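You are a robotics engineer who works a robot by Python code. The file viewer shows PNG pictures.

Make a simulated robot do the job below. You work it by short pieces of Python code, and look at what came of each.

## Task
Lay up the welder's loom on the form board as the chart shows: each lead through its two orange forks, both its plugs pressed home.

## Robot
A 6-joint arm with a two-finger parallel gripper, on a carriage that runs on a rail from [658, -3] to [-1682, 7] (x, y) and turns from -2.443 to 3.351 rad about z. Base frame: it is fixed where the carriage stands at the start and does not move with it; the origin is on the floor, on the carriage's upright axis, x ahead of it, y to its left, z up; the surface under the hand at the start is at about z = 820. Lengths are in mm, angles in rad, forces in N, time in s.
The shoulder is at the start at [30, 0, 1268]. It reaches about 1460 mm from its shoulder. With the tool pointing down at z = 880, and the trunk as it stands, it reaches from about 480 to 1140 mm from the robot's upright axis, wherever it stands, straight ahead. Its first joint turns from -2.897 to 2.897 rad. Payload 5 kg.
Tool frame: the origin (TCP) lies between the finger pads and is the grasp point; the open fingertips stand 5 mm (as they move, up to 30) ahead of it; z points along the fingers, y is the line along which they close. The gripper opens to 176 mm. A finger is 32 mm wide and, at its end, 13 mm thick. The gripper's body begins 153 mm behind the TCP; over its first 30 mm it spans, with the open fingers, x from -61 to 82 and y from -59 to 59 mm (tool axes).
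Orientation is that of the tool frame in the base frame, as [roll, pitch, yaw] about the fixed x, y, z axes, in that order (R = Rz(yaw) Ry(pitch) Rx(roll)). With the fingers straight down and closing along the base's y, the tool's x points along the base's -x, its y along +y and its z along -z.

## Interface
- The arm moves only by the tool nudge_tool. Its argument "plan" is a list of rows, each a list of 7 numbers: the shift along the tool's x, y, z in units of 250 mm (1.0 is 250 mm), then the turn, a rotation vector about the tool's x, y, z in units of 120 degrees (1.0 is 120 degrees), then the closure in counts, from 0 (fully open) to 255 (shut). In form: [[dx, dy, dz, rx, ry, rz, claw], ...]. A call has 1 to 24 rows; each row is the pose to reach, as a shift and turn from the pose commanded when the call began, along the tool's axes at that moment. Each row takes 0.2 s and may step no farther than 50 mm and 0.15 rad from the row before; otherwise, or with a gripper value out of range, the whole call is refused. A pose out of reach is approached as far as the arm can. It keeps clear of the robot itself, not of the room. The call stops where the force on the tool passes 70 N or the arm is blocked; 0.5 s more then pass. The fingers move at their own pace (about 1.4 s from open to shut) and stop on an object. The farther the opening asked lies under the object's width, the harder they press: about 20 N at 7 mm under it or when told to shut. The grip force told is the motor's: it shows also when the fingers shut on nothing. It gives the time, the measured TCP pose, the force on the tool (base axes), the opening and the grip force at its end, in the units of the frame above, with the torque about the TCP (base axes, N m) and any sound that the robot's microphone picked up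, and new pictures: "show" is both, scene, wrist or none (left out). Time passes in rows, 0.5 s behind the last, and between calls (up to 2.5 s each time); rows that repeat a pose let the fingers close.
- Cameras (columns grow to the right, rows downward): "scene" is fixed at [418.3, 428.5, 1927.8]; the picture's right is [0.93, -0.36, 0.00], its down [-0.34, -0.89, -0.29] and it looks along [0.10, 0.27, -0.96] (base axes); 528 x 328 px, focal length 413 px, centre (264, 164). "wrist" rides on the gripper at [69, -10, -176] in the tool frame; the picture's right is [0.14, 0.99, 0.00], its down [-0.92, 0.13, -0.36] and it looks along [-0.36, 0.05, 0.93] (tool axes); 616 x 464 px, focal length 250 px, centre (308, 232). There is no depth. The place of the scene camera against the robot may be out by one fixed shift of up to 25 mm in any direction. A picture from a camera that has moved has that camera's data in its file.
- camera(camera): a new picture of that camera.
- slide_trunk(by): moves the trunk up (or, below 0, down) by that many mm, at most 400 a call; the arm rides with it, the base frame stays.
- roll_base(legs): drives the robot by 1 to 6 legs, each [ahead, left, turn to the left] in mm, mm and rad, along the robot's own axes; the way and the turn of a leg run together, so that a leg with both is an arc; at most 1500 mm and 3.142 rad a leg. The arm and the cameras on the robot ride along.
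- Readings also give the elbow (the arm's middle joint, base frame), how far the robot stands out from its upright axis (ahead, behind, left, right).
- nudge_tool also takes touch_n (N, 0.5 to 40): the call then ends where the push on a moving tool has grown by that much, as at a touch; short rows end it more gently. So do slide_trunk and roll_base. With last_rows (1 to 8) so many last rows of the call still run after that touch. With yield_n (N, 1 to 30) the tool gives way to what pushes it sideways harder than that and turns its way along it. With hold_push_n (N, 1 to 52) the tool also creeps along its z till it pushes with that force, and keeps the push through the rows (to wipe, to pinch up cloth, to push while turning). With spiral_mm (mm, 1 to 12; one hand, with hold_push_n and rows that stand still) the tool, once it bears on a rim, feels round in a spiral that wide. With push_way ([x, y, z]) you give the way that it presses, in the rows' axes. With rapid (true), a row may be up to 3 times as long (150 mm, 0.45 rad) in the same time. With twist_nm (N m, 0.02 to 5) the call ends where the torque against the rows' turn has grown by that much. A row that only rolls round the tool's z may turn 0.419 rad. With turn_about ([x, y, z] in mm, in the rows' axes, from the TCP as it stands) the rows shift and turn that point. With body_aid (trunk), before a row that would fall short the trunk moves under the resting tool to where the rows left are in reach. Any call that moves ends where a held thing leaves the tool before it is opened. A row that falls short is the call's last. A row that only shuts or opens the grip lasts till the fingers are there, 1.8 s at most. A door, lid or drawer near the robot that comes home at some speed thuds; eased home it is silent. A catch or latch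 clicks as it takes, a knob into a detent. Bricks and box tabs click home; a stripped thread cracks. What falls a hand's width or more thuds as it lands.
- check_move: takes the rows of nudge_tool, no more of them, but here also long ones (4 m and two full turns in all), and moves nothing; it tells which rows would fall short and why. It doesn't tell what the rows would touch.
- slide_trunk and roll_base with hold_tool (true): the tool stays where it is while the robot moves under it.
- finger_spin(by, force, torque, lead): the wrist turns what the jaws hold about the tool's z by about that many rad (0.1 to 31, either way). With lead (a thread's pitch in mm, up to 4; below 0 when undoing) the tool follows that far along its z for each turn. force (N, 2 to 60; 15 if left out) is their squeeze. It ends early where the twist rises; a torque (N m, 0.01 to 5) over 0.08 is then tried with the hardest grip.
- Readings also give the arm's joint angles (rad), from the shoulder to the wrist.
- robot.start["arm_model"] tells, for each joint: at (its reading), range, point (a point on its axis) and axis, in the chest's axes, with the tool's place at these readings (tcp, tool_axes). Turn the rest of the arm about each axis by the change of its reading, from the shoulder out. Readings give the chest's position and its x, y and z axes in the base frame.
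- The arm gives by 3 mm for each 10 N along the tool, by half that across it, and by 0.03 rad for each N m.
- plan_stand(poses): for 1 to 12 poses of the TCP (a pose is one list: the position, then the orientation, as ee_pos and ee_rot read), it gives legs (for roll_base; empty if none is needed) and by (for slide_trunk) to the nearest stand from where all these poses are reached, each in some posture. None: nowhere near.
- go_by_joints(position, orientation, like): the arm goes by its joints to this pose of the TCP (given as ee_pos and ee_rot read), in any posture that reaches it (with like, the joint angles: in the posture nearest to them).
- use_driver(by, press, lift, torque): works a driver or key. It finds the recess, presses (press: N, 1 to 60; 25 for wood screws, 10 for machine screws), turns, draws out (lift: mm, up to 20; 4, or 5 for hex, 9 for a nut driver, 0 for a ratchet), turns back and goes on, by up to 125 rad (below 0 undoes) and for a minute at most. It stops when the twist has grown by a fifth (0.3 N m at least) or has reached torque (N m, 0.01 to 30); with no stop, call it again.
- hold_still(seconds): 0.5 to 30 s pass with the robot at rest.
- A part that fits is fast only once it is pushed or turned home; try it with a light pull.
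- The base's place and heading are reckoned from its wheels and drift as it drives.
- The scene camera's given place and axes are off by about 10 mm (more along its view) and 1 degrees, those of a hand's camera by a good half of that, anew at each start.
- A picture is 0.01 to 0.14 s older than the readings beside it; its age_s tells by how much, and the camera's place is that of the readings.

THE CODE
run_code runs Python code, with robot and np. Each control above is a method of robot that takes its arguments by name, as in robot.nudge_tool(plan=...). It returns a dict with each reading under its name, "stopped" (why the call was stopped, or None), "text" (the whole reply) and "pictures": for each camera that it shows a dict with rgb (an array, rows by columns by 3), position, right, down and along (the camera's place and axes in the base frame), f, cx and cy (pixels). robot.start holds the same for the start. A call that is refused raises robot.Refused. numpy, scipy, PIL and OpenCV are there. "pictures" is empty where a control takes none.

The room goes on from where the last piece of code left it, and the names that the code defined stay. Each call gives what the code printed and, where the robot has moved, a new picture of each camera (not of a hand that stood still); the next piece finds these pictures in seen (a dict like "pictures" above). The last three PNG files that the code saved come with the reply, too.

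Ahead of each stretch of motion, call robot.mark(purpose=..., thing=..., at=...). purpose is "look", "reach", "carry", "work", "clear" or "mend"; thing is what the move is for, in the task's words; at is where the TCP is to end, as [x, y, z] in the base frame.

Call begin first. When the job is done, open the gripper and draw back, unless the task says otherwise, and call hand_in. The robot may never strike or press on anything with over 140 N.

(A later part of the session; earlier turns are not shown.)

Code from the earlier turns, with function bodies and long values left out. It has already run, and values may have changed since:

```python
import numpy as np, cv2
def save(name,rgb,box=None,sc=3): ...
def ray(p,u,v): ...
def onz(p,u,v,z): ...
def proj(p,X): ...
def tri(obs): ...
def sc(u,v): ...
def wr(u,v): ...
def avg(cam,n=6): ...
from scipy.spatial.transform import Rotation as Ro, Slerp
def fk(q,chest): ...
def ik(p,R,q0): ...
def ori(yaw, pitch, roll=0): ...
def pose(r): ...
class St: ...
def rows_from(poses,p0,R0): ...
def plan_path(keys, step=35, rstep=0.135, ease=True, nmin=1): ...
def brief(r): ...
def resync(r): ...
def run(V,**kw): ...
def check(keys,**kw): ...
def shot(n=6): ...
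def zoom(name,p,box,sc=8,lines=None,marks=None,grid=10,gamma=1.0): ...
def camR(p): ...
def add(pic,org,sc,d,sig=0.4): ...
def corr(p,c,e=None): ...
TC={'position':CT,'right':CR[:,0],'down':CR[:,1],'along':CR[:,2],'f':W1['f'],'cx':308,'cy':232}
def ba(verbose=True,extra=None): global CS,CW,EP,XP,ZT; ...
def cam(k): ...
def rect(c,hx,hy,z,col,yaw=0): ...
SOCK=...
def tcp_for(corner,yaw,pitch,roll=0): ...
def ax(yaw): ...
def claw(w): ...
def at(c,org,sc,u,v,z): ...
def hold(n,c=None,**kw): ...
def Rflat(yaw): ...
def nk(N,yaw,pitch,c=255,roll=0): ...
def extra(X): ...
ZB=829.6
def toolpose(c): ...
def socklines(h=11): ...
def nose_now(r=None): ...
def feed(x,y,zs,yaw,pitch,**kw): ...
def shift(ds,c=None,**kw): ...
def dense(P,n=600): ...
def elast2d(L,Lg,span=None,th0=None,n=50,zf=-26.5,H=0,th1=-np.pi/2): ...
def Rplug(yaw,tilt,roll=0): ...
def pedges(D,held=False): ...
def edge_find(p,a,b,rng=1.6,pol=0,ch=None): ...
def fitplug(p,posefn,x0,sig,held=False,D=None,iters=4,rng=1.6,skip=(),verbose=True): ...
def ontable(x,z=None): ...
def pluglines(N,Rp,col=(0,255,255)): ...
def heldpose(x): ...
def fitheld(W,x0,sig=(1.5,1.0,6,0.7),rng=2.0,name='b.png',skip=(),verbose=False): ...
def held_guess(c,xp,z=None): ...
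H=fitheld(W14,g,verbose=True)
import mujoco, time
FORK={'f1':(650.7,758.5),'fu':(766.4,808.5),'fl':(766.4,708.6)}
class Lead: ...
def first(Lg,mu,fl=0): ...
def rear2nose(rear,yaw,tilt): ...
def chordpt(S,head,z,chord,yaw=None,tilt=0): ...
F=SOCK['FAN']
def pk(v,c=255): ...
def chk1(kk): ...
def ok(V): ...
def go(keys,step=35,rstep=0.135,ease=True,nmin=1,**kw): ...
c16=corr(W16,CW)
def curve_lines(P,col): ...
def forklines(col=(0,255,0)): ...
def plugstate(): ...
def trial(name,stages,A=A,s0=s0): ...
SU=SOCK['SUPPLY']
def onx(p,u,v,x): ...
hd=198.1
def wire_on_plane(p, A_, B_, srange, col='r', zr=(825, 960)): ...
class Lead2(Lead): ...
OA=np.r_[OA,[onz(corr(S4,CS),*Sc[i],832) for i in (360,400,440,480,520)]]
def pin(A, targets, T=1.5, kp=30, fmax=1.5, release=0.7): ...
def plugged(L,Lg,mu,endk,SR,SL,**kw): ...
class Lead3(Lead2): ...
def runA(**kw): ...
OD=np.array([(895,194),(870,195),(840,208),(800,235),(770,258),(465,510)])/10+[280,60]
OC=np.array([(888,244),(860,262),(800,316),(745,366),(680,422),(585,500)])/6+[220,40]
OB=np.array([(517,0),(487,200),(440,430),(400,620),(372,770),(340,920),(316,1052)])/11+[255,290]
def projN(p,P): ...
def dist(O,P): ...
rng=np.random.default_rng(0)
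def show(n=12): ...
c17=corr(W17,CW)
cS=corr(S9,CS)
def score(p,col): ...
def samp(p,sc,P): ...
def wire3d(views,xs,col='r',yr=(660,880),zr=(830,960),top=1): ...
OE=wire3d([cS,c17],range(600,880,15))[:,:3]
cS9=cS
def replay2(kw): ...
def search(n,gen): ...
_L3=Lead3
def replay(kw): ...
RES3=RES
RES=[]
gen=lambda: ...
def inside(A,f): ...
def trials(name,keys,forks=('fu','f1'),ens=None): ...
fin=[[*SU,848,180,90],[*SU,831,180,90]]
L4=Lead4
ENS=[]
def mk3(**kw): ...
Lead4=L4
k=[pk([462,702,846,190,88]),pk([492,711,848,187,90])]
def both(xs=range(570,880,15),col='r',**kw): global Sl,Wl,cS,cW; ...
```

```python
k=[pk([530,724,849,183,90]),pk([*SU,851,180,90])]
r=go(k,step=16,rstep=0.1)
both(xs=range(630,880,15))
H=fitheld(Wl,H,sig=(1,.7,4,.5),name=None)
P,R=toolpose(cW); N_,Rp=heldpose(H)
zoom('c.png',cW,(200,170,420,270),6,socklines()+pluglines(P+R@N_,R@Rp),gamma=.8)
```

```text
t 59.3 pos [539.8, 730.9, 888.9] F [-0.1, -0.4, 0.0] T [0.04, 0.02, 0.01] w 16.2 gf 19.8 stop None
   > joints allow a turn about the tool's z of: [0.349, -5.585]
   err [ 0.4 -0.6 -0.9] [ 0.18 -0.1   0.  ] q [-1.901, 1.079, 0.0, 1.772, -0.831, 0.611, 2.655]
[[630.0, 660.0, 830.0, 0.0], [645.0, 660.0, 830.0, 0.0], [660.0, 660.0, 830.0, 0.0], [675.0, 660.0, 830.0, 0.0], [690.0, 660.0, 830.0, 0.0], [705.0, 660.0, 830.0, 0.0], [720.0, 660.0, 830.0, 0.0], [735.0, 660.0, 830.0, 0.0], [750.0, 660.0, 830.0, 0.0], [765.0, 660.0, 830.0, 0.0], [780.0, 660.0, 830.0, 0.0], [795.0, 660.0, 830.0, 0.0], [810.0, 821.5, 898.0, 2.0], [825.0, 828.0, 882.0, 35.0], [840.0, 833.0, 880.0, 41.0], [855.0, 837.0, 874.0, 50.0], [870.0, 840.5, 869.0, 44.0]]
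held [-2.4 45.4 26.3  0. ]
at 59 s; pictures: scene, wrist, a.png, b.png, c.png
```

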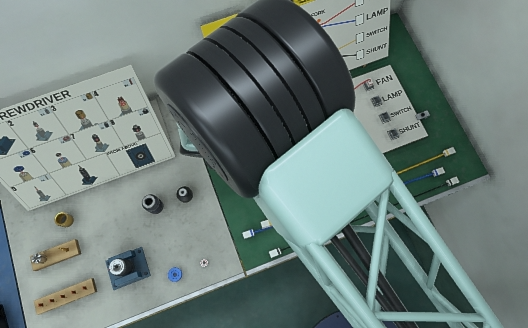

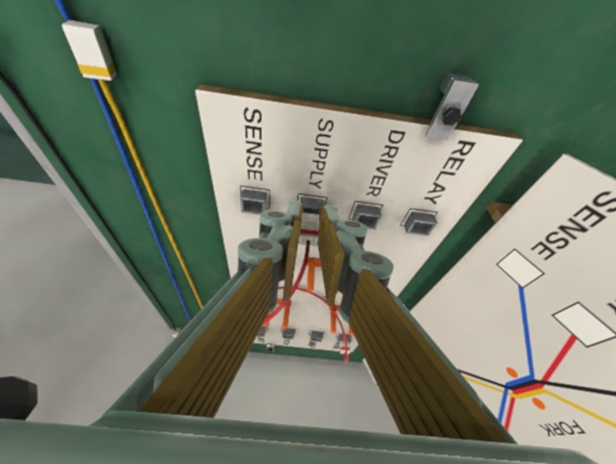

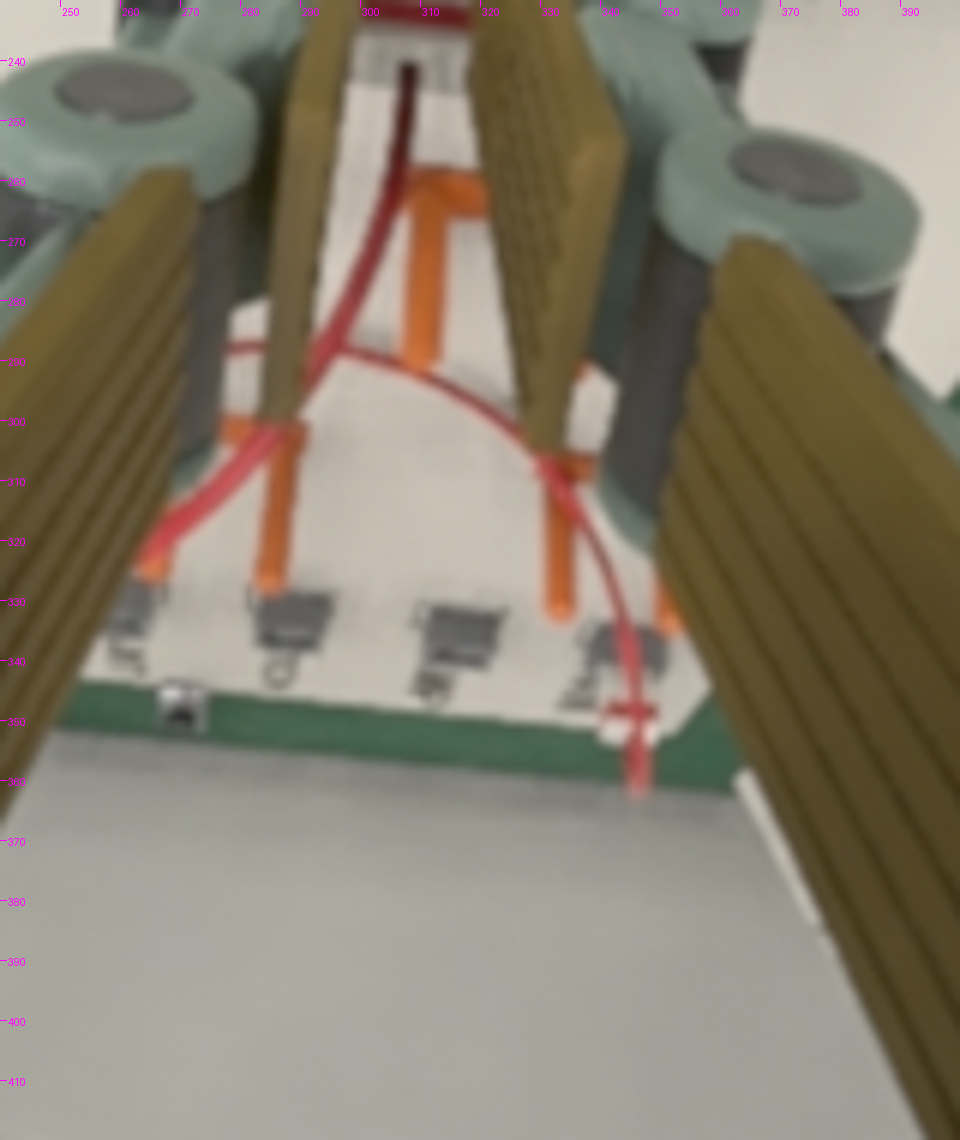

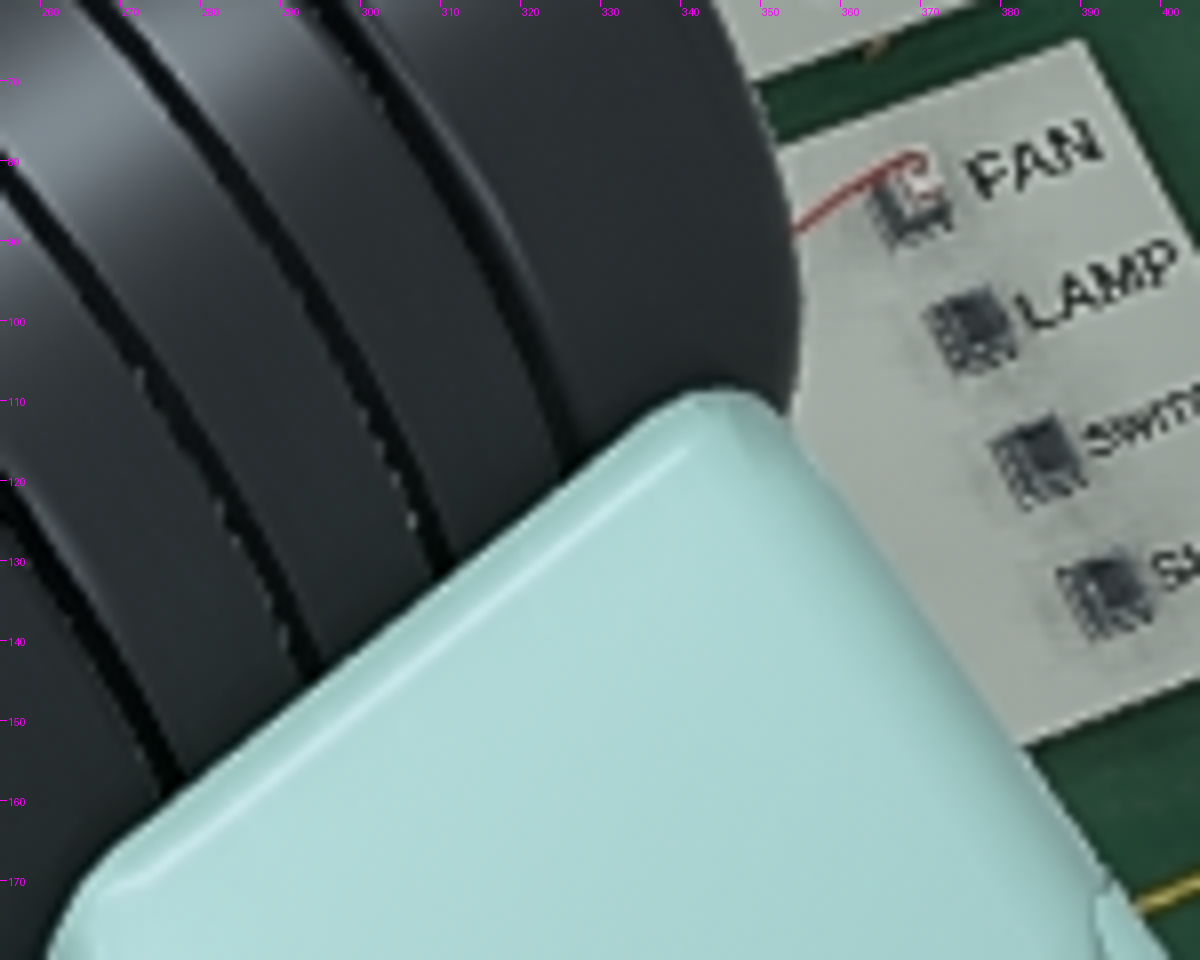

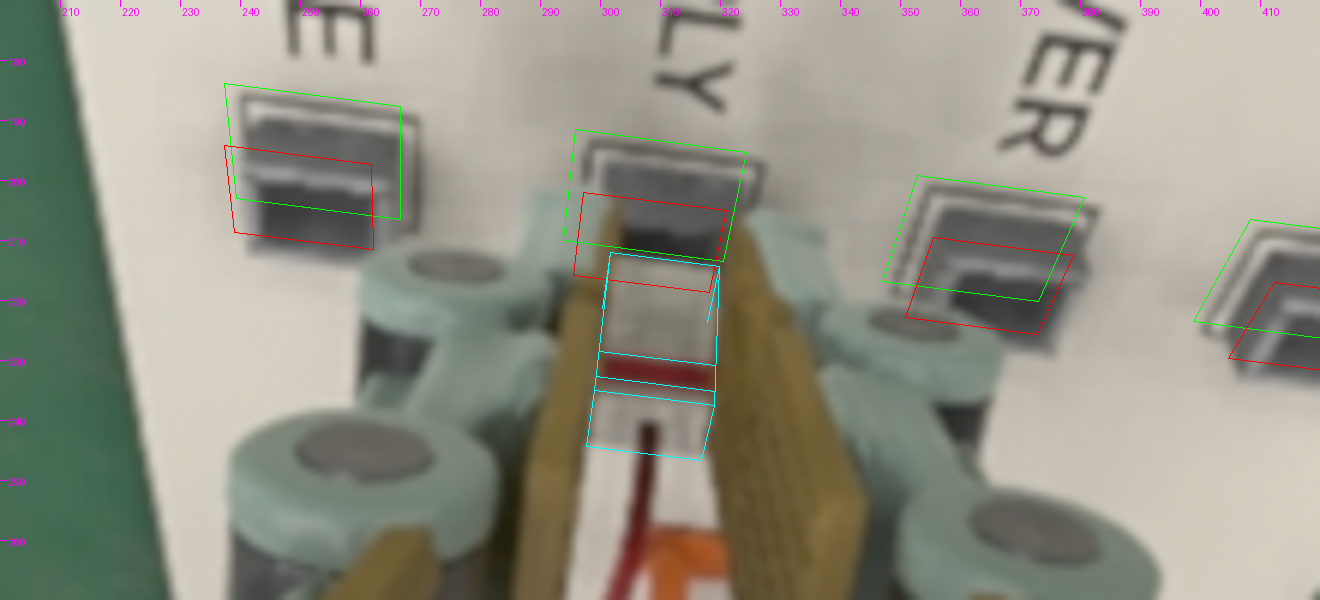

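```python
cG=cW; WG=Wl
# mid-feed wrist camera: rebuild from the pose it was taken at
def camat(p,R):
    tc=corr(TC,CW); Rc=R@camR(tc); return {'position':p+R@tc['position'],'right':Rc[:,0],'down':Rc[:,1],'along':Rc[:,2],'f':tc['f'],'cx':308,'cy':232}
kF=pk([492,711,848,187,90]); cF=camat(kF[0],ori(kF[1],kF[2]))
print([ (proj(cF,[*FORK[f][:1],FORK[f][1]+d,871.5])-[240,230])*6 for f in('f1','fu') for d in(-14,14)])
print([ (proj(cG,[*FORK[f][:1],FORK[f][1]+d,871.5])-[240,230])*6 for f in('f1','fu') for d in(-14,14)])
```

```text
[array([383.8357698 , 532.50162185]), array([505.36272431, 552.40175079]), array([462.07725574, 726.71159882]), array([557.18688385, 740.64615069])]
[array([409.60393876, 354.77784784]), array([557.41078544, 371.26089719]), array([553.33520756, 614.90162498]), array([665.52808616, 626.41001474])]
at 59 s; pictures: none, as the robot has not moved
```

```python
OF=(np.array([(402,170),(385,300),(365,450),(345,580),(338,618),(365,540),(400,470),(430,438),(462,480),(485,570),(500,680),(508,780),(508,868)])-[4,0])/6+[240,230]
OFs=np.array([(890,168),(830,210),(760,275),(690,350),(640,405),(560,495),(500,555),(445,605),(410,635),(372,657)])/8+[255,60]
OG=(np.array([(400,170),(370,260),(325,350),(270,435),(200,500),(155,540),(230,348),(330,348),(420,370),(500,420),(560,490),(605,570),(630,650),(637,786)])-[7,0])/6+[240,230]
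class Lead5(Lead3):
    def __init__(s,eta=0.0,ey=1.0,ty=None,tau=0.0,**kw):
        Lead3.__init__(s,**kw); s.eta=eta; s.qp=np.zeros((s.n+1,3)); s.lim=np.full(s.n+1,s.ky*s.h); s.lim[[0,-1]]*=ey; s.tl=None if ty is None else ty*s.h; s.g=1 if tau<=0.005 else 0.005/tau
        s.prongs=[i for i in range(s.m.ngeom) if s.m.geom_bodyid[i]==0 and s.m.geom_type[i]==3]
    def forks(s,on): s.m.geom_pos[s.prongs,2]=(ZB+869.5)/2e3-(0 if on else 0.1)
    def step(s,n=5):
        mujoco.mj_step(s.m,s.d,n)
        e=s.d.qpos[7:].reshape(-1,3)-s.qp; m=np.sqrt((e[:,1:]**2).sum(1))
        s.qp[:,1:]+=s.g*e[:,1:]*(np.maximum(m-s.lim,0)/(m+1e-12))[:,None]
        if s.tl is not None: s.qp[:,0]+=s.g*(e[:,0]-np.clip(e[:,0],-s.tl,s.tl))
        s.m.qpos_spring[7:]=(s.qp*(1-s.eta)).ravel()
    def state(s): return Lead.state(s)+(s.qp.copy(),)
    def restore(s,x): Lead.restore(s,x); s.qp=x[2].copy(); s.m.qpos_spring[7:]=(s.qp*(1-s.eta)).ravel()
def rms(O,P): return float(np.sqrt((dist(O,P)**2).mean()))
def replay5(kw,keep=False):
    kw=dict(kw); pull=kw.pop('pull',489); A=Lead5(**kw); A.lay([1030,643,ZB-6],7.8,3.9); o={}; K={}
    A.move(0,[[1025,645,870,7.8,4],[985,690,960,6,25],[925,780,1000,2,58],[888,836,930,0,86],[882,839,868,0,90],[881.6,839.3,831,0,90]],settle=1.5)
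    o['A']=rms(OA,dense(A.pts()))
    A.grabB(); A.move(1,[[506,599,825,202,9],chordpt(F,211.5,865,438,203,12),chordpt(F,211,920,455,205,22),chordpt(F,209.2,985,461,204,35),chordpt(F,203.5,995,462,201,58),chordpt(F,197.5,985,462,197.5,75)],v=160)
    uv=projN(c16,dense(A.pts())); o['B']=rms(OB,uv); o['Bpk']=uv[:,1].max()-385.6
    A.move(1,[chordpt(F,hd,930,469,hd,45),chordpt(F,hd,875,475,hd,22),chordpt(F,hd,840,478,hd,12),chordpt(F,hd,840,pull,hd,12)],settle=1)
    o['C']=rms(OC,projN(cS9,dense(A.pts()))); K['C']=A.state()
    A.move(1,[chordpt(F,hd,842,464,hd,12)],v=50); o['D']=rms(OD,projN(cS9,dense(A.pts())))
    A.move(1,[chordpt(F,hd,850,468,hd-2,45),chordpt(F,hd,864,464,hd-6,85)],v=100); K['E']=A.state()
    P=dense(A.pts()); o['E']=rms(OE,P); o['Epk']=projN(c17,P)[:,1].max()-408.3
    A.move(1,[[462,702,846,190,88],[492,711,848,187,90]],v=80); P=dense(A.pts()); uv=projN(cF,P); o['F']=rms(OF,uv); o['Fs']=rms(OFs,projN(cS9,P)); o['Fpk']=uv[:300,1].max()-OF[-1,1]; o['FpL']=uv[400:,1].max()-OF[4,1]; o['Ff1']=A.cross(650.7); K['F']=A.state()
    A.move(1,[[530,724,849,183,90],[*SU,851,180,90]],v=80); P=dense(A.pts()); o['G']=rms(OG,projN(cG,P)); o['Gf1']=A.cross(650.7); o['Gfu']=A.cross(766.4); K['G']=A.state()
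    sc={'A':10,'B':2,'Bpk':2,'C':1,'D':1.2,'E':6,'Epk':1.5,'F':2.5,'Fs':1.2,'Fpk':1.5,'FpL':3,'G':5}
    o['cost']=sum(np.log1p((o[k]/v)**2/3)*3 for k,v in sc.items())
    return (A,K,o) if keep else o
names=['Lg','ky','eta','mu','GJ','ey','endk','tau','L','ty']
lo=np.array([np.log(70),np.log(2),0,0.3,np.log(.1),0.2,0.7,0,490,np.log(3)]);hi=np.array([np.log(170),np.log(40),0.5,1.3,np.log(5),1.3,3,3,499,np.log(100)])
def tokw(u):
    v=lo+np.clip(u,0,1)*(hi-lo); d=dict(zip(names,v))
    for k in('Lg','ky','GJ','ty'): d[k]=np.exp(d[k])
    d={k:round(float(x),2) for k,x in d.items()}; d['mplug']=0.01; return d
import multiprocessing as mp
def pmap(fn,items):
    ctx=mp.get_context('fork'); a,b=ctx.Pipe()
    def w(): b.send([fn(x) for x in items[1::2]])
    p=ctx.Process(target=w); p.start(); r0=[fn(x) for x in items[0::2]]; r1=a.recv(); p.join(); out=[None]*len(items); out[0::2]=r0; out[1::2]=r1; return out
def ev(u):
    try: return replay5(tokw(u))
    except Exception as e: return {'cost':1e3}
POP=[]; t0=time.time()
U=list(rng.uniform(size=(60,len(names)))); POP+=list(zip(U,pmap(ev,U))); print(time.time()-t0)
def top(n=6):
    POP.sort(key=lambda x:x[1]['cost'])
    for u,o in POP[:n]: print(tokw(u),{k:(round(float(v),1) if not isinstance(v,list) else v) for k,v in o.items()})
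top()
```

```text
191.29595351219177
{'Lg': 97.85, 'ky': 16.7, 'eta': 0.12, 'mu': 0.44, 'GJ': 1.87, 'ey': 0.94, 'endk': 1.69, 'tau': 0.41, 'L': 495.97, 'ty': 41.61, 'mplug': 0.01} {'A': 15.4, 'B': 2.9, 'Bpk': -4.2, 'C': 0.9, 'D': 1.0, 'E': 17.4, 'Epk': 1.0, 'F': 6.9, 'Fs': 3.2, 'Fpk': 2.7, 'FpL': -13.5, 'Ff1': [[753.0, 843.0]], 'G': 8.0, 'Gf1': [[753.0, 846.0]], 'Gfu': [[813.0, 860.0]], 'cost': 29.5}
{'Lg': 86.77, 'ky': 22.24, 'eta': 0.42, 'mu': 0.69, 'GJ': 2.42, 'ey': 0.5, 'endk': 2.32, 'tau': 1.64, 'L': 493.96, 'ty': 29.98, 'mplug': 0.01} {'A': 15.6, 'B': 2.7, 'Bpk': -3.6, 'C': 0.8, 'D': 0.7, 'E': 15.8, 'Epk': 2.1, 'F': 6.1, 'Fs': 3.5, 'Fpk': 4.8, 'FpL': -14.2, 'Ff1': [[758.0, 840.0]], 'G': 7.3, 'Gf1': [[755.0, 845.0]], 'Gfu': [[806.0, 863.0]], 'cost': 31.3}
{'Lg': 96.87, 'ky': 6.26, 'eta': 0.12, 'mu': 0.59, 'GJ': 0.52, 'ey': 1.26, 'endk': 1.76, 'tau': 2.85, 'L': 490.27, 'ty': 3.78, 'mplug': 0.01} {'A': 18.0, 'B': 2.9, 'Bpk': -3.7, 'C': 0.8, 'D': 0.9, 'E': 19.8, 'Epk': 0.6, 'F': 8.6, 'Fs': 3.0, 'Fpk': 2.7, 'FpL': -18.3, 'Ff1': [[752.0, 843.0]], 'G': 9.4, 'Gf1': [[755.0, 843.0]], 'Gfu': [[816.0, 853.0]], 'cost': 32.2}
{'Lg': 98.32, 'ky': 10.89, 'eta': 0.49, 'mu': 0.73, 'GJ': 2.71, 'ey': 0.29, 'endk': 2.71, 'tau': 2.83, 'L': 492.36, 'ty': 3.13, 'mplug': 0.01} {'A': 8.6, 'B': 2.2, 'Bpk': -0.7, 'C': 1.0, 'D': 0.6, 'E': 9.9, 'Epk': 4.8, 'F': 6.6, 'Fs': 3.6, 'Fpk': 6.4, 'FpL': -15.2, 'Ff1': [[760.0, 843.0]], 'G': 10.4, 'Gf1': [[753.0, 854.0]], 'Gfu': [[811.0, 863.0]], 'cost': 32.4}
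{'Lg': 99.16, 'ky': 3.0, 'eta': 0.06, 'mu': 0.82, 'GJ': 0.93, 'ey': 0.77, 'endk': 2.11, 'tau': 2.63, 'L': 494.54, 'ty': 11.34, 'mplug': 0.01} {'A': 16.6, 'B': 4.0, 'Bpk': -4.7, 'C': 1.1, 'D': 1.1, 'E': 29.1, 'Epk': -0.6, 'F': 9.0, 'Fs': 3.0, 'Fpk': 0.5, 'FpL': -14.7, 'Ff1': [[752.0, 840.0]], 'G': 8.6, 'Gf1': [[754.0, 840.0]], 'Gfu': [[816.0, 851.0]], 'cost': 33.1}
{'Lg': 94.84, 'ky': 14.24, 'eta': 0.47, 'mu': 0.98, 'GJ': 0.42, 'ey': 1.2, 'endk': 2.6, 'tau': 2.57, 'L': 490.96, 'ty': 8.32, 'mplug': 0.01} {'A': 13.5, 'B': 1.8, 'Bpk': -0.8, 'C': 0.8, 'D': 1.2, 'E': 9.8, 'Epk': 4.7, 'F': 7.0, 'Fs': 5.0, 'Fpk': 8.5, 'FpL': -11.8, 'Ff1': [[766.0, 852.0]], 'G': 10.5, 'Gf1': [[753.0, 855.0]], 'Gfu': [[816.0, 864.0]], 'cost': 35.2}
at 59 s; pictures: none, as the robot has not moved
```

```python
class Lead6(Lead5):
    def __init__(s,stub=0,L=494,**kw):
        n=int(round(L/26)); Lead5.__init__(s,L=L-2*stub,h=(L-2*stub)/n,**kw)
        s.m.body_pos[s.ids[0],0]-=stub/1e3
        b=s.ids[-1]; s.m.site_pos[s.m.site('nB').id,0]+=stub/1e3; g=s.m.body_geomadr[b]; s.m.geom_pos[g,0]+=stub/1e3; s.m.geom_sameframe[g]=0; s.m.site_sameframe[s.m.site('nB').id]=0
    def dwell(s,t):
        g=s.g; s.g=min(1,g*max(1,t/0.6)); s.wait(0.6); s.g=g
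def replay5(kw,keep=False):
    kw=dict(kw); pull=kw.pop('pull',489); A=Lead6(**kw); A.lay([1030,643,ZB-6],7.8,3.9); o={}; K={}
    A.move(0,[[1025,645,870,7.8,4],[985,690,960,6,25],[925,780,1000,2,58],[888,836,930,0,86],[882,839,868,0,90],[881.6,839.3,831,0,90]],settle=0); A.dwell(7)
    o['A']=rms(OA,dense(A.pts())); A.dwell(10)
    A.grabB(); A.move(1,[[506,599,825,202,9],chordpt(F,211.5,865,438,203,12),chordpt(F,211,920,455,205,22),chordpt(F,209.2,985,461,204,35),chordpt(F,203.5,995,462,201,58),chordpt(F,197.5,985,462,197.5,75)],v=160,settle=0); A.dwell(3)
    uv=projN(c16,dense(A.pts())); o['B']=rms(OB,uv); o['Bpk']=uv[:,1].max()-385.6
    A.move(1,[chordpt(F,hd,930,469,hd,45),chordpt(F,hd,875,475,hd,22),chordpt(F,hd,840,478,hd,12),chordpt(F,hd,840,pull,hd,12)],settle=0); A.dwell(1.5)
    o['C']=rms(OC,projN(cS9,dense(A.pts()))); K['C']=A.state()
    A.move(1,[chordpt(F,hd,842,464,hd,12)],v=50); o['D']=rms(OD,projN(cS9,dense(A.pts())))
    A.move(1,[chordpt(F,hd,850,468,hd-2,45),chordpt(F,hd,864,464,hd-6,85)],v=100); K['E']=A.state()
    P=dense(A.pts()); o['E']=rms(OE,P); o['Epk']=projN(c17,P)[:,1].max()-408.3
    A.move(1,[[462,702,846,190,88],[492,711,848,187,90]],v=80); P=dense(A.pts()); uv=projN(cF,P); o['F']=rms(OF,uv); o['Fs']=rms(OFs,projN(cS9,P)); o['Fpk']=uv[:300,1].max()-OF[-1,1]; o['FpL']=uv[400:,1].max()-OF[4,1]; o['Ff1']=A.cross(650.7); K['F']=A.state()
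    A.move(1,[[530,724,849,183,90],[*SU,851,180,90]],v=80); P=dense(A.pts()); o['G']=rms(OG,projN(cG,P)); o['Gf1']=A.cross(650.7); o['Gfu']=A.cross(766.4); K['G']=A.state()
    sc={'A':10,'B':2,'Bpk':2,'C':1,'D':1.2,'E':6,'Epk':1.5,'F':2.5,'Fs':1.2,'Fpk':1.5,'FpL':3,'G':5}
    o['cost']=sum(np.log1p((o[k]/v)**2/5)*5 for k,v in sc.items())
    return (A,K,o) if keep else o
names=['Lg','ky','eta','mu','GJ','ey','endk','tau','L','ty','stub']
lo=np.array([np.log(75),np.log(1),0,0.3,np.log(.1),0.2,0.7,np.log(.02),490,np.log(3),0]);hi=np.array([np.log(170),np.log(80),0.4,1.3,np.log(5),1.3,3,np.log(30),499,np.log(100),14])
def tokw(u):
    v=lo+np.clip(u,0,1)*(hi-lo); d=dict(zip(names,v))
    for k in('Lg','ky','GJ','ty','tau'): d[k]=np.exp(d[k])
    d={k:round(float(x),2) for k,x in d.items()}; d['mplug']=0.01; return d
POP=[]; t0=time.time()
U=list(rng.uniform(size=(80,len(names)))); POP+=list(zip(U,pmap(ev,U))); print(time.time()-t0); top(4)
```

```text
215.4569869041443
{'Lg': 123.03, 'ky': 7.21, 'eta': 0.18, 'mu': 0.62, 'GJ': 0.3, 'ey': 0.73, 'endk': 1.64, 'tau': 0.14, 'L': 490.66, 'ty': 91.05, 'stub': 8.02, 'mplug': 0.01} {'A': 21.6, 'B': 2.6, 'Bpk': -2.8, 'C': 0.7, 'D': 0.8, 'E': 7.3, 'Epk': 1.6, 'F': 6.8, 'Fs': 3.1, 'Fpk': 1.9, 'FpL': -16.6, 'Ff1': [[758.0, 843.0]], 'G': 8.5, 'Gf1': [[754.0, 845.0]], 'Gfu': [[816.0, 852.0]], 'cost': 31.9}
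{'Lg': 98.8, 'ky': 18.56, 'eta': 0.36, 'mu': 0.55, 'GJ': 4.87, 'ey': 0.24, 'endk': 0.96, 'tau': 0.67, 'L': 496.47, 'ty': 77.28, 'stub': 11.86, 'mplug': 0.01} {'A': 21.1, 'B': 3.4, 'Bpk': -6.6, 'C': 3.0, 'D': 0.7, 'E': 24.6, 'Epk': -1.5, 'F': 5.2, 'Fs': 6.3, 'Fpk': -0.4, 'FpL': -2.9, 'Ff1': [[779.0, 839.0]], 'G': 7.0, 'Gf1': [[706.0, 932.0]], 'Gfu': [[816.0, 848.0]], 'cost': 40.0}
{'Lg': 97.8, 'ky': 4.06, 'eta': 0.01, 'mu': 1.0, 'GJ': 0.15, 'ey': 0.25, 'endk': 2.21, 'tau': 23.8, 'L': 490.58, 'ty': 43.08, 'stub': 3.2, 'mplug': 0.01} {'A': 13.7, 'B': 1.4, 'Bpk': -1.1, 'C': 0.9, 'D': 1.2, 'E': 8.3, 'Epk': 3.9, 'F': 8.0, 'Fs': 4.1, 'Fpk': 6.2, 'FpL': -14.9, 'Ff1': [[764.0, 845.0]], 'G': 10.9, 'Gf1': [[753.0, 859.0]], 'Gfu': [[816.0, 857.0]], 'cost': 41.1}
{'Lg': 111.09, 'ky': 1.78, 'eta': 0.12, 'mu': 0.67, 'GJ': 1.52, 'ey': 0.55, 'endk': 1.92, 'tau': 2.34, 'L': 497.07, 'ty': 8.4, 'stub': 0.79, 'mplug': 0.01} {'A': 16.7, 'B': 4.1, 'Bpk': -4.0, 'C': 3.3, 'D': 0.4, 'E': 27.7, 'Epk': 0.7, 'F': 5.3, 'Fs': 6.3, 'Fpk': 1.5, 'FpL': -4.4, 'Ff1': [[780.0, 839.0]], 'G': 11.6, 'Gf1': [[781.0, 848.0]], 'Gfu': [[816.0, 853.0]], 'cost': 41.5}
at 59 s; pictures: none, as the robot has not moved
```

```python
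def gen_(n,ne=8,s=0.08):
    POP.sort(key=lambda x:x[1]['cost']); E=np.array([u for u,o in POP[:ne]]); U=[]
    for i in range(n):
        a=E[min(rng.integers(ne),rng.integers(ne))]; b,c=E[rng.choice(ne,2,replace=False)]
        U.append(np.clip(a+0.5*(b-c)*(rng.uniform(size=len(a))<.7)+rng.normal(size=len(a))*s,0,1))
    POP.extend(zip(U,pmap(ev,U)))
t0=time.time()
for it in range(3): gen_(28)
print(time.time()-t0); top(5)
```

```text
242.40079379081726
{'Lg': 112.22, 'ky': 14.84, 'eta': 0.0, 'mu': 1.23, 'GJ': 0.17, 'ey': 0.74, 'endk': 1.64, 'tau': 0.95, 'L': 490.0, 'ty': 47.77, 'stub': 10.31, 'mplug': 0.01} {'A': 5.7, 'B': 0.6, 'Bpk': 0.2, 'C': 0.6, 'D': 0.5, 'E': 7.2, 'Epk': 0.9, 'F': 6.0, 'Fs': 3.7, 'Fpk': 2.3, 'FpL': 5.4, 'Ff1': [[750.0, 873.0]], 'G': 5.0, 'Gf1': [[675.0, 899.0]], 'Gfu': [[803.0, 857.0]], 'cost': 17.1}
{'Lg': 101.91, 'ky': 21.85, 'eta': 0.05, 'mu': 1.18, 'GJ': 0.1, 'ey': 0.71, 'endk': 1.65, 'tau': 0.09, 'L': 490.0, 'ty': 81.25, 'stub': 11.4, 'mplug': 0.01} {'A': 12.4, 'B': 1.7, 'Bpk': -3.3, 'C': 0.5, 'D': 0.6, 'E': 5.6, 'Epk': -0.7, 'F': 4.0, 'Fs': 2.9, 'Fpk': -0.5, 'FpL': -7.2, 'Ff1': [[755.0, 849.0]], 'G': 9.4, 'Gf1': [[754.0, 851.0]], 'Gfu': [[816.0, 855.0]], 'cost': 18.2}
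{'Lg': 115.52, 'ky': 11.54, 'eta': 0.02, 'mu': 1.18, 'GJ': 0.1, 'ey': 0.81, 'endk': 1.52, 'tau': 0.75, 'L': 490.0, 'ty': 58.91, 'stub': 9.76, 'mplug': 0.01} {'A': 12.2, 'B': 0.9, 'Bpk': -1.2, 'C': 0.4, 'D': 0.7, 'E': 7.8, 'Epk': 0.5, 'F': 5.6, 'Fs': 1.8, 'Fpk': 0.5, 'FpL': -12.8, 'Ff1': [[751.0, 844.0]], 'G': 8.9, 'Gf1': [[754.0, 845.0]], 'Gfu': [[816.0, 851.0]], 'cost': 19.3}
{'Lg': 114.67, 'ky': 14.61, 'eta': 0.03, 'mu': 0.89, 'GJ': 0.1, 'ey': 0.9, 'endk': 1.63, 'tau': 0.07, 'L': 490.0, 'ty': 48.79, 'stub': 8.63, 'mplug': 0.01} {'A': 15.0, 'B': 1.4, 'Bpk': -2.5, 'C': 0.5, 'D': 0.5, 'E': 5.2, 'Epk': 0.3, 'F': 4.7, 'Fs': 3.3, 'Fpk': 0.5, 'FpL': -8.4, 'Ff1': [[759.0, 851.0]], 'G': 8.9, 'Gf1': [[753.0, 856.0]], 'Gfu': [[816.0, 849.0]], 'cost': 19.3}
{'Lg': 98.97, 'ky': 17.21, 'eta': 0.08, 'mu': 1.19, 'GJ': 0.77, 'ey': 0.28, 'endk': 2.02, 'tau': 4.83, 'L': 490.0, 'ty': 33.74, 'stub': 3.99, 'mplug': 0.01} {'A': 8.3, 'B': 1.8, 'Bpk': -4.4, 'C': 0.8, 'D': 0.7, 'E': 9.1, 'Epk': 0.1, 'F': 5.1, 'Fs': 3.3, 'Fpk': -0.2, 'FpL': -8.3, 'Ff1': [[756.0, 845.0]], 'G': 8.4, 'Gf1': [[754.0, 847.0]], 'Gfu': [[816.0, 859.0]], 'cost': 22.3}
at 59 s; pictures: none, as the robot has not moved
```

```python
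lo0,hi0=lo.copy(),hi.copy()
lo[4]=np.log(.02); lo[8]=484; hi[3]=1.6; hi[10]=18
POP=[(((lo0+np.clip(u,0,1)*(hi0-lo0))-lo)/(hi-lo),o) for u,o in POP]
t0=time.time()
for it in range(4): gen_(26,ne=6,s=0.05)
print(time.time()-t0); top(6)
```

```text
288.7043561935425
{'Lg': 100.39, 'ky': 29.84, 'eta': 0.07, 'mu': 1.15, 'GJ': 0.05, 'ey': 0.66, 'endk': 1.49, 'tau': 0.03, 'L': 489.5, 'ty': 100.0, 'stub': 11.73, 'mplug': 0.01} {'A': 10.5, 'B': 1.6, 'Bpk': -2.4, 'C': 0.6, 'D': 1.3, 'E': 6.3, 'Epk': -0.2, 'F': 2.2, 'Fs': 1.0, 'Fpk': 0.3, 'FpL': -6.5, 'Ff1': [[751.0, 851.0]], 'G': 9.5, 'Gf1': [[753.0, 852.0]], 'Gfu': [[807.0, 855.0]], 'cost': 12.7}
{'Lg': 100.19, 'ky': 23.47, 'eta': 0.04, 'mu': 1.03, 'GJ': 0.27, 'ey': 0.77, 'endk': 1.62, 'tau': 0.13, 'L': 490.75, 'ty': 50.54, 'stub': 9.76, 'mplug': 0.01} {'A': 8.0, 'B': 1.8, 'Bpk': -1.6, 'C': 0.6, 'D': 0.6, 'E': 6.5, 'Epk': -0.1, 'F': 3.1, 'Fs': 2.1, 'Fpk': -0.2, 'FpL': -6.2, 'Ff1': [[751.0, 850.0]], 'G': 9.3, 'Gf1': [[753.0, 851.0]], 'Gfu': [[813.0, 856.0]], 'cost': 13.2}
{'Lg': 105.97, 'ky': 19.77, 'eta': 0.02, 'mu': 1.12, 'GJ': 0.17, 'ey': 0.76, 'endk': 1.54, 'tau': 0.13, 'L': 491.26, 'ty': 47.93, 'stub': 9.94, 'mplug': 0.01} {'A': 12.3, 'B': 1.5, 'Bpk': -3.4, 'C': 0.6, 'D': 0.9, 'E': 5.6, 'Epk': -0.8, 'F': 3.4, 'Fs': 2.5, 'Fpk': -1.2, 'FpL': -3.0, 'Ff1': [[752.0, 854.0]], 'G': 10.0, 'Gf1': [[753.0, 854.0]], 'Gfu': [[816.0, 855.0]], 'cost': 15.2}
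{'Lg': 121.23, 'ky': 12.94, 'eta': 0.01, 'mu': 1.13, 'GJ': 0.38, 'ey': 0.66, 'endk': 1.73, 'tau': 0.39, 'L': 489.11, 'ty': 32.18, 'stub': 9.81, 'mplug': 0.01} {'A': 14.2, 'B': 1.2, 'Bpk': -1.4, 'C': 0.6, 'D': 0.5, 'E': 4.6, 'Epk': -0.7, 'F': 4.4, 'Fs': 2.5, 'Fpk': -1.1, 'FpL': -7.2, 'Ff1': [[752.0, 851.0]], 'G': 8.7, 'Gf1': [[753.0, 851.0]], 'Gfu': [[815.0, 851.0]], 'cost': 15.9}
{'Lg': 96.09, 'ky': 27.23, 'eta': 0.1, 'mu': 1.06, 'GJ': 0.04, 'ey': 0.79, 'endk': 1.32, 'tau': 0.03, 'L': 490.29, 'ty': 100.0, 'stub': 10.66, 'mplug': 0.01} {'A': 17.0, 'B': 2.5, 'Bpk': -4.3, 'C': 0.5, 'D': 1.1, 'E': 6.7, 'Epk': -0.4, 'F': 2.6, 'Fs': 0.5, 'Fpk': 0.0, 'FpL': -8.1, 'Ff1': [[751.0, 846.0]], 'G': 6.3, 'Gf1': [[752.0, 847.0]], 'Gfu': [[801.0, 854.0]], 'cost': 16.1}
{'Lg': 104.68, 'ky': 18.68, 'eta': 0.03, 'mu': 1.04, 'GJ': 0.27, 'ey': 0.74, 'endk': 1.63, 'tau': 0.38, 'L': 490.01, 'ty': 44.58, 'stub': 9.15, 'mplug': 0.01} {'A': 8.9, 'B': 1.6, 'Bpk': -1.6, 'C': 0.5, 'D': 0.6, 'E': 5.8, 'Epk': -0.9, 'F': 4.6, 'Fs': 2.9, 'Fpk': -1.1, 'FpL': -6.5, 'Ff1': [[752.0, 850.0]], 'G': 8.7, 'Gf1': [[754.0, 850.0]], 'Gfu': [[816.0, 854.0]], 'cost': 16.4}
at 59 s; pictures: none, as the robot has not moved
```

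```python
t0=time.time()
for it in range(4): gen_(26,ne=8,s=0.035)
print(time.time()-t0); top(8)
```

```text
280.68125653266907
{'Lg': 99.14, 'ky': 30.31, 'eta': 0.07, 'mu': 1.12, 'GJ': 0.04, 'ey': 0.66, 'endk': 1.6, 'tau': 0.04, 'L': 489.14, 'ty': 100.0, 'stub': 13.4, 'mplug': 0.01} {'A': 10.6, 'B': 1.1, 'Bpk': -1.6, 'C': 0.7, 'D': 1.9, 'E': 7.6, 'Epk': 0.4, 'F': 2.7, 'Fs': 0.8, 'Fpk': 1.8, 'FpL': -2.9, 'Ff1': [[751.0, 858.0]], 'G': 2.8, 'Gf1': [[683.0, 903.0]], 'Gfu': [[803.0, 852.0]], 'cost': 9.6}
{'Lg': 98.19, 'ky': 35.93, 'eta': 0.06, 'mu': 1.22, 'GJ': 0.05, 'ey': 0.62, 'endk': 1.45, 'tau': 0.04, 'L': 489.63, 'ty': 100.0, 'stub': 12.92, 'mplug': 0.01} {'A': 10.1, 'B': 1.0, 'Bpk': -1.7, 'C': 0.7, 'D': 1.7, 'E': 7.0, 'Epk': 0.3, 'F': 3.4, 'Fs': 2.2, 'Fpk': 1.7, 'FpL': -0.5, 'Ff1': [[755.0, 860.0]], 'G': 2.8, 'Gf1': [[683.0, 904.0]], 'Gfu': [[803.0, 852.0]], 'cost': 10.9}
{'Lg': 98.43, 'ky': 27.31, 'eta': 0.05, 'mu': 1.1, 'GJ': 0.04, 'ey': 0.76, 'endk': 1.48, 'tau': 0.06, 'L': 490.24, 'ty': 100.0, 'stub': 10.79, 'mplug': 0.01} {'A': 11.0, 'B': 1.5, 'Bpk': -2.3, 'C': 0.5, 'D': 1.2, 'E': 6.4, 'Epk': -0.2, 'F': 2.2, 'Fs': 0.6, 'Fpk': 0.1, 'FpL': -6.3, 'Ff1': [[751.0, 850.0]], 'G': 9.4, 'Gf1': [[752.0, 852.0]], 'Gfu': [[803.0, 855.0]], 'cost': 11.9}
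{'Lg': 101.93, 'ky': 21.53, 'eta': 0.03, 'mu': 1.14, 'GJ': 0.04, 'ey': 0.78, 'endk': 1.52, 'tau': 0.11, 'L': 490.33, 'ty': 100.0, 'stub': 11.69, 'mplug': 0.01} {'A': 13.2, 'B': 1.5, 'Bpk': -3.3, 'C': 0.5, 'D': 0.6, 'E': 5.9, 'Epk': -0.7, 'F': 2.0, 'Fs': 0.6, 'Fpk': -0.9, 'FpL': -5.8, 'Ff1': [[751.0, 846.0]], 'G': 8.5, 'Gf1': [[751.0, 847.0]], 'Gfu': [[801.0, 853.0]], 'cost': 12.0}
{'Lg': 100.39, 'ky': 29.84, 'eta': 0.07, 'mu': 1.15, 'GJ': 0.05, 'ey': 0.66, 'endk': 1.49, 'tau': 0.03, 'L': 489.5, 'ty': 100.0, 'stub': 11.73, 'mplug': 0.01} {'A': 10.5, 'B': 1.6, 'Bpk': -2.4, 'C': 0.6, 'D': 1.3, 'E': 6.3, 'Epk': -0.2, 'F': 2.2, 'Fs': 1.0, 'Fpk': 0.3, 'FpL': -6.5, 'Ff1': [[751.0, 851.0]], 'G': 9.5, 'Gf1': [[753.0, 852.0]], 'Gfu': [[807.0, 855.0]], 'cost': 12.7}
{'Lg': 100.19, 'ky': 23.47, 'eta': 0.04, 'mu': 1.03, 'GJ': 0.27, 'ey': 0.77, 'endk': 1.62, 'tau': 0.13, 'L': 490.75, 'ty': 50.54, 'stub': 9.76, 'mplug': 0.01} {'A': 8.0, 'B': 1.8, 'Bpk': -1.6, 'C': 0.6, 'D': 0.6, 'E': 6.5, 'Epk': -0.1, 'F': 3.1, 'Fs': 2.1, 'Fpk': -0.2, 'FpL': -6.2, 'Ff1': [[751.0, 850.0]], 'G': 9.3, 'Gf1': [[753.0, 851.0]], 'Gfu': [[813.0, 856.0]], 'cost': 13.2}
{'Lg': 100.06, 'ky': 28.2, 'eta': 0.08, 'mu': 1.13, 'GJ': 0.05, 'ey': 0.74, 'endk': 1.41, 'tau': 0.06, 'L': 489.33, 'ty': 100.0, 'stub': 12.37, 'mplug': 0.01} {'A': 9.9, 'B': 1.2, 'Bpk': -2.0, 'C': 0.6, 'D': 1.5, 'E': 6.6, 'Epk': 0.1, 'F': 2.4, 'Fs': 0.7, 'Fpk': 0.8, 'FpL': -7.1, 'Ff1': [[751.0, 851.0]], 'G': 10.1, 'Gf1': [[753.0, 853.0]], 'Gfu': [[805.0, 855.0]], 'cost': 13.3}
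{'Lg': 105.06, 'ky': 18.34, 'eta': 0.06, 'mu': 0.97, 'GJ': 0.25, 'ey': 0.82, 'endk': 1.6, 'tau': 0.36, 'L': 490.24, 'ty': 37.84, 'stub': 9.51, 'mplug': 0.01} {'A': 6.6, 'B': 1.5, 'Bpk': -0.9, 'C': 0.6, 'D': 0.5, 'E': 5.8, 'Epk': 0.2, 'F': 3.9, 'Fs': 2.6, 'Fpk': 0.1, 'FpL': -7.1, 'Ff1': [[752.0, 851.0]], 'G': 9.1, 'Gf1': [[754.0, 851.0]], 'Gfu': [[816.0, 855.0]], 'cost': 14.3}
at 59 s; pictures: none, as the robot has not moved
```

```python
class Rod:
    # planning model of one lead: springy up to a limit, then takes a set
    def __init__(s,L=490,Lg=100,ky=28,eta=.06,mu=1.1,GJ=.05,ey=.68,endk=1.55,tau=.04,stub=12.5,mplug=.01,ty=None,extra='',h0=24.5):
        s.n=n=int(round((L-2*stub)/h0)); s.h=h=(L-2*stub)/n/1e3; lam=.03; EI=lam*9.81*(Lg/1e3)**3; k=EI/h; sb=stub/1e3; s.stub=stub; s.L=L
        def J(kk): return ''.join(f'<joint type="hinge" axis="{a}" stiffness="{kk*(GJ if j==0 else 1)}" damping="{k*.03}" armature="3e-7"/>' for j,a in enumerate(("1 0 0","0 0 1","0 1 0")))
        body=''; eq=''
        for i in range(n):
            body+=f'<body name="s{i}" pos="{-0.014-sb if i==0 else -h} 0 0">'+J(endk*k if i==0 else k)+f'<geom type="capsule" fromto="0 0 0 {-h} 0 0" size="0.002" mass="{lam*h}" contype="1" conaffinity="2"/><site name="g{i}" pos="{-h/2} 0 0"/>'
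            eq+=f'<weld site1="g{i}" site2="mG" solref="0.004 1" solimp="0.99 0.999 0.001" torquescale="0.1" active="false"/>'
        body+=f'<body name="B" pos="{-h} 0 0" euler="0 0 180">'+J(endk*k)+f'<geom type="box" pos="{0.014+sb} 0 0" size="0.014 0.008 0.006" mass="{mplug}" contype="4" conaffinity="8"/><site name="nB" pos="{0.028+sb} 0 0"/></body>'+'</body>'*n
        env=f'<geom type="plane" pos="0 0 {(ZB-12)/1e3}" size="3 3 1" contype="10" conaffinity="5"/><geom type="box" pos="0.7213 0.7585 {(ZB-6)/1e3}" size="0.25 0.12 0.006" contype="10" conaffinity="5"/>'+extra
        for x,y in FORK.values():
            for d in(-14,14): env+=f'<geom type="capsule" fromto="{x/1e3} {(y+d)/1e3} {ZB/1e3} {x/1e3} {(y+d)/1e3} 0.8695" size="0.004" contype="2" conaffinity="1"/>'
            env+=f'<geom type="box" pos="{x/1e3} {y/1e3} {(ZB+1.5)/1e3}" size="0.007 0.019 0.0015" contype="2" conaffinity="1"/>'
        for x,y in SOCK.values(): env+=f'<geom type="box" pos="{x/1e3} {y/1e3} {(ZB+5.5)/1e3}" size="0.009 0.011 0.0055" contype="2" conaffinity="1"/>'
        xml=f'<mujoco><option timestep="0.001" integrator="implicitfast" cone="elliptic" impratio="20"/><default><geom friction="{mu} 0 0" solref="0.004 1"/></default><worldbody>{env}<body name="mA" mocap="true"><site name="mA"/></body><body name="mB" mocap="true"><site name="mB"/></body><body name="mG" mocap="true"><site name="mG"/></body><body name="A"><freejoint/><geom type="box" size="0.014 0.008 0.006" mass="{mplug}" contype="4" conaffinity="8"/><site name="nA" pos="0.014 0 0"/>{body}</body></worldbody><equality><weld site1="nA" site2="mA" solref="0.004 1" solimp="0.99 0.999 0.001" torquescale="0.1"/><weld site1="nB" site2="mB" solref="0.004 1" solimp="0.99 0.999 0.001" torquescale="0.1" active="false"/>{eq}</equality></mujoco>'
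        s.m=mujoco.MjModel.from_xml_string(xml); s.d=mujoco.MjData(s.m); s.ids=[s.m.body(f's{i}').id for i in range(n)]+[s.m.body('B').id]
        s.eta=eta; s.qp=np.zeros((n+1,3)); s.lim=np.full(n+1,ky*h); s.lim[[0,-1]]*=ey; s.tl=None if ty is None else ty*h; s.g=1 if tau<=.005 else .005/tau; s.roll=0
    q=Lead.q; setm=Lead.setm; grabB=Lead.grabB; pts=Lead.pts; cross=Lead.cross; rep=Lead2.rep; step=Lead5.step; wait=Lead3.wait; move=Lead3.move; dwell=Lead6.dwell
    def lay(s,N,yaw,lineyaw): Lead3.lay(s,N,yaw,lineyaw); s.cur.append(None)
    def state(s): return Lead5.state(s)
    def restore(s,x): Lead5.restore(s,x)
    def grip(s,i):
        S=s.d.site(f'g{i}'); y,t,ro=Ro.from_matrix(S.xmat.reshape(3,3)).as_euler('ZYX',degrees=True); s.roll=ro; s.cur[2]=np.r_[S.xpos*1e3,y,t]; s.gi=i
        s.d.mocap_pos[2]=S.xpos; s.d.mocap_quat[2]=Ro.from_euler('ZYX',[y,t,ro],degrees=True).as_quat()[[3,0,1,2]]; s.d.eq_active[2+i]=1
    def gmove(s,keys,v=90,settle=.4):
        from scipy.interpolate import PchipInterpolator
        K=np.array([s.cur[2]]+[np.array(k,float) for k in keys]); T=np.r_[0,np.cumsum([max(np.linalg.norm((b-a)[:3])/v,np.linalg.norm((b-a)[3:])/60,.05) for a,b in zip(K[:-1],K[1:])])]
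        X=PchipInterpolator(T,K)(np.linspace(0,T[-1],int(T[-1]*200))); Q=Ro.from_euler('ZYX',np.c_[X[:,3:5],0*X[:,0]+s.roll],degrees=True).as_quat()[:,[3,0,1,2]]
        for x,q in zip(X,Q): s.d.mocap_pos[2]=x[:3]/1e3; s.d.mocap_quat[2]=q; s.step()
        s.cur[2]=K[-1]; s.wait(settle)
    def let(s,t=1.5): s.d.eq_active[2:]=0; s.wait(t)
    def mid(s,i): return s.d.site(f'g{i}').xpos*1e3
POP.sort(key=lambda x:x[1]['cost'])
PAR=[tokw(POP[i][0]) for i in (0,1,2,3,7)]
PAR.append({'Lg':112.22,'ky':14.84,'eta':0.0,'mu':1.23,'GJ':0.17,'ey':0.74,'endk':1.64,'tau':0.95,'L':490.0,'ty':47.77,'stub':10.31,'mplug':0.01})
Lead6=Rod
def mkred(kw): return replay5(kw,keep=True)
RED=[mkred(kw) for kw in PAR]
for A,K,o in RED: print(round(o['cost'],1),o['Gf1'],round(o['G'],1))
```

```text
13.5 [[753.0, 860.0]] 11.8
13.7 [[753.0, 855.0]] 11.2
12.4 [[752.0, 850.0]] 9.1
12.7 [[751.0, 846.0]] 7.6
14.5 [[755.0, 850.0]] 9.0
14.6 [[756.0, 852.0]] 9.1
at 59 s; pictures: none, as the robot has not moved
```

```python
def push(A,idx,f,t):
    for i in idx: A.d.xfrc_applied[A.ids[i],:3]=f
    A.wait(t); A.d.xfrc_applied[:]=0
REDP=[]
for A,K,o in RED:
    A.restore(K['F']); push(A,[11,12,13],[0.01,0,0.03],0.4)
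    for i in(11,12,13): A.d.xfrc_applied[A.ids[i],:3]=[0.005,-0.012,0.02]
    A.move(1,[[530,724,849,183,90]],v=80,settle=0); A.d.xfrc_applied[:]=0; A.move(1,[[*SU,851,180,90]],v=80)
    g=rms(OG,projN(cG,dense(A.pts()))); A.move(1,[[*SU,831,180,90]],settle=1); A.rep(f'{g:.1f}'); REDP.append((A,A.state()))
A=REDP[0][0]
for i in range(A.n): print(i,A.mid(i).round())
```

```text
19.9 x766 [[678.0, 848.0]] x651 [[678.0, 896.0]] peakR [862. 797. 889.] peakL [612. 700. 909.]
20.2 x766 [[680.0, 844.0]] x651 [[674.0, 893.0]] peakR [860. 797. 888.] peakL [611. 698. 908.]
20.2 x766 [[676.0, 841.0]] x651 [[674.0, 891.0]] peakR [862. 796. 885.] peakL [611. 697. 906.]
20.1 x766 [[670.0, 839.0]] x651 [[681.0, 890.0]] peakR [865. 794. 883.] peakL [617. 701. 902.]
19.9 x766 [[682.0, 842.0]] x651 [[666.0, 891.0]] peakR [849. 806. 885.] peakL [610. 695. 905.]
19.8 x766 [[666.0, 856.0]] x651 [[671.0, 896.0]] peakR [856. 802. 888.] peakL [613. 698. 904.]
0 [877. 828. 879.]
1 [867. 808. 887.]
2 [858. 786. 887.]
3 [848. 764. 882.]
4 [837. 744. 874.]
5 [824. 725. 864.]
6 [809. 708. 856.]
7 [792. 693. 850.]
8 [771. 680. 848.]
9 [749. 671. 850.]
10 [726. 665. 857.]
11 [704. 664. 866.]
12 [683. 667. 878.]
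13 [663. 673. 890.]
14 [643. 682. 900.]
15 [622. 694. 906.]
16 [602. 707. 907.]
17 [583. 719. 899.]
18 [568. 727. 883.]
at 59 s; pictures: none, as the robot has not moved
```

```python
REDP=[]
for A,K,o in RED:
    for f in (0.004,0.008,0.012,0.018,0.025):
        A.restore(K['F'])
        for i in(13,14): A.d.xfrc_applied[A.ids[i],:3]=[f,0,f*0.5]
        A.move(1,[[530,724,849,183,90]],v=80,settle=0); A.d.xfrc_applied[:]=0; A.move(1,[[*SU,851,180,90]],v=80)
        if inside(A,'f1').startswith('out'): break
    g=rms(OG,projN(cG,dense(A.pts()))); sG=A.state(); A.move(1,[[*SU,831,180,90]],settle=1); A.rep(f'{f} {g:.1f}'); REDP.append((A,A.state(),sG))
A=REDP[0][0]
for i in range(A.n): print(i,A.mid(i).round())
```

```text
0.004 2.6 x766 [[803.0, 852.0]] x651 [[680.0, 893.0]] peakR [835. 835. 888.] peakL [607. 698. 912.]
0.018 3.2 x766 [[808.0, 856.0]] x651 [[680.0, 890.0]] peakR [836. 836. 888.] peakL [605. 697. 912.]
0.025 10.0 x766 [[803.0, 855.0]] x651 [[752.0, 853.0]] peakR [836. 826. 885.] peakL [579. 722. 937.]
0.025 9.0 x766 [[801.0, 853.0]] x651 [[751.0, 848.0]] peakR [835. 826. 882.] peakL [578. 719. 939.]
0.025 9.9 x766 [[816.0, 854.0]] x651 [[754.0, 854.0]] peakR [835. 832. 883.] peakL [606. 715. 936.]
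0.025 9.3 x766 [[816.0, 854.0]] x651 [[755.0, 853.0]] peakR [859. 835. 882.] peakL [586. 713. 934.]
0 [870. 839. 879.]
1 [847. 836. 886.]
2 [824. 832. 885.]
3 [802. 826. 877.]
4 [783. 816. 865.]
5 [767. 803. 853.]
6 [753. 787. 842.]
7 [740. 768. 834.]
8 [728. 747. 832.]
9 [717. 726. 834.]
10 [704. 707. 842.]
11 [690. 692. 855.]
12 [675. 683. 871.]
13 [657. 680. 887.]
14 [638. 684. 901.]
15 [617. 693. 910.]
16 [597. 705. 910.]
17 [579. 718. 901.]
18 [567. 727. 883.]
at 59 s; pictures: none, as the robot has not moved
```

```python
def fpt(d,f2='fu'):
    a=np.array(FORK['f1']);b=np.array(FORK[f2]);u=(b-a)/np.linalg.norm(b-a); return a+u*d,np.degrees(np.arctan2(u[1],u[0]))
def dress(A,s0,i,d,zup=905,dy=0,yaw=None,f2='fu',z=838,tilt=0):
    A.restore(s0); A.grip(i); c=A.cur[2]; xy,yw_=fpt(d,f2); yw_=yw_ if yaw is None else yaw; xy=xy+[0,dy]
    ks=[[c[0],c[1],zup,c[3],0]] if c[2]<zup else []
    A.gmove(ks+[[*xy,zup,yw_,0],[*xy,z,yw_,tilt]]); h='/'.join(inside(A,f) for f in(f2,'f1')); A.let(); return h+' > '+'/'.join(inside(A,f) for f in(f2,'f1'))
for i in (8,9,10,11):
    for d in (32,63):
        print(i,d,[dress(A,s0,i,d) for A,s0,_ in REDP[:2]])
```

```text
8 32 ['855/out[[723.0, 851.0]] > 857/out[[680.0, 891.0]]', '855/out[[723.0, 853.0]] > 856/out[[679.0, 890.0]]']
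8 63 ['out[[830.0, 867.0]]/out[[700.0, 892.0]] > out[[833.0, 859.0]]/out[[694.0, 895.0]]', 'out[[830.0, 868.0]]/out[[700.0, 890.0]] > out[[833.0, 859.0]]/out[[692.0, 894.0]]']
9 32 ['out[[825.0, 876.0]]/out[[722.0, 856.0]] > out[[827.0, 876.0]]/out[[685.0, 890.0]]', 'out[[826.0, 876.0]]/out[[724.0, 855.0]] > out[[828.0, 875.0]]/out[[685.0, 888.0]]']
9 63 ['out[[848.0, 860.0]]/out[[722.0, 898.0]] > out[[857.0, 855.0]]/out[[714.0, 899.0]]', 'out[[848.0, 860.0]]/out[[722.0, 897.0]] > out[[858.0, 855.0]]/out[[714.0, 898.0]]']
10 32 ['out[[851.0, 865.0]]/out[[732.0, 872.0]] > out[[858.0, 857.0]]/out[[715.0, 898.0]]', 'out[[852.0, 863.0]]/out[[733.0, 877.0]] > out[[858.0, 857.0]]/out[[713.0, 898.0]]']
10 63 ['out[[863.0, 848.0]]/out[[741.0, 889.0]] > out[[871.0, 847.0]]/out[[732.0, 898.0]]', 'out[[863.0, 848.0]]/out[[741.0, 889.0]] > out[[871.0, 847.0]]/out[[732.0, 898.0]]']
11 32 ['out[[870.0, 858.0]]/867 > out[[873.0, 851.0]]/out[[732.0, 899.0]]', 'out[[871.0, 858.0]]/866 > out[[874.0, 851.0]]/out[[732.0, 899.0]]']
11 63 ['out[[872.0, 840.0]]/875 > out[[903.0, 877.0]]/out[[881.0, 880.0]]', 'out[[873.0, 840.0]]/875 > out[[901.0, 871.0]]/out[[883.0, 871.0]]']
at 59 s; pictures: none, as the robot has not moved
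```

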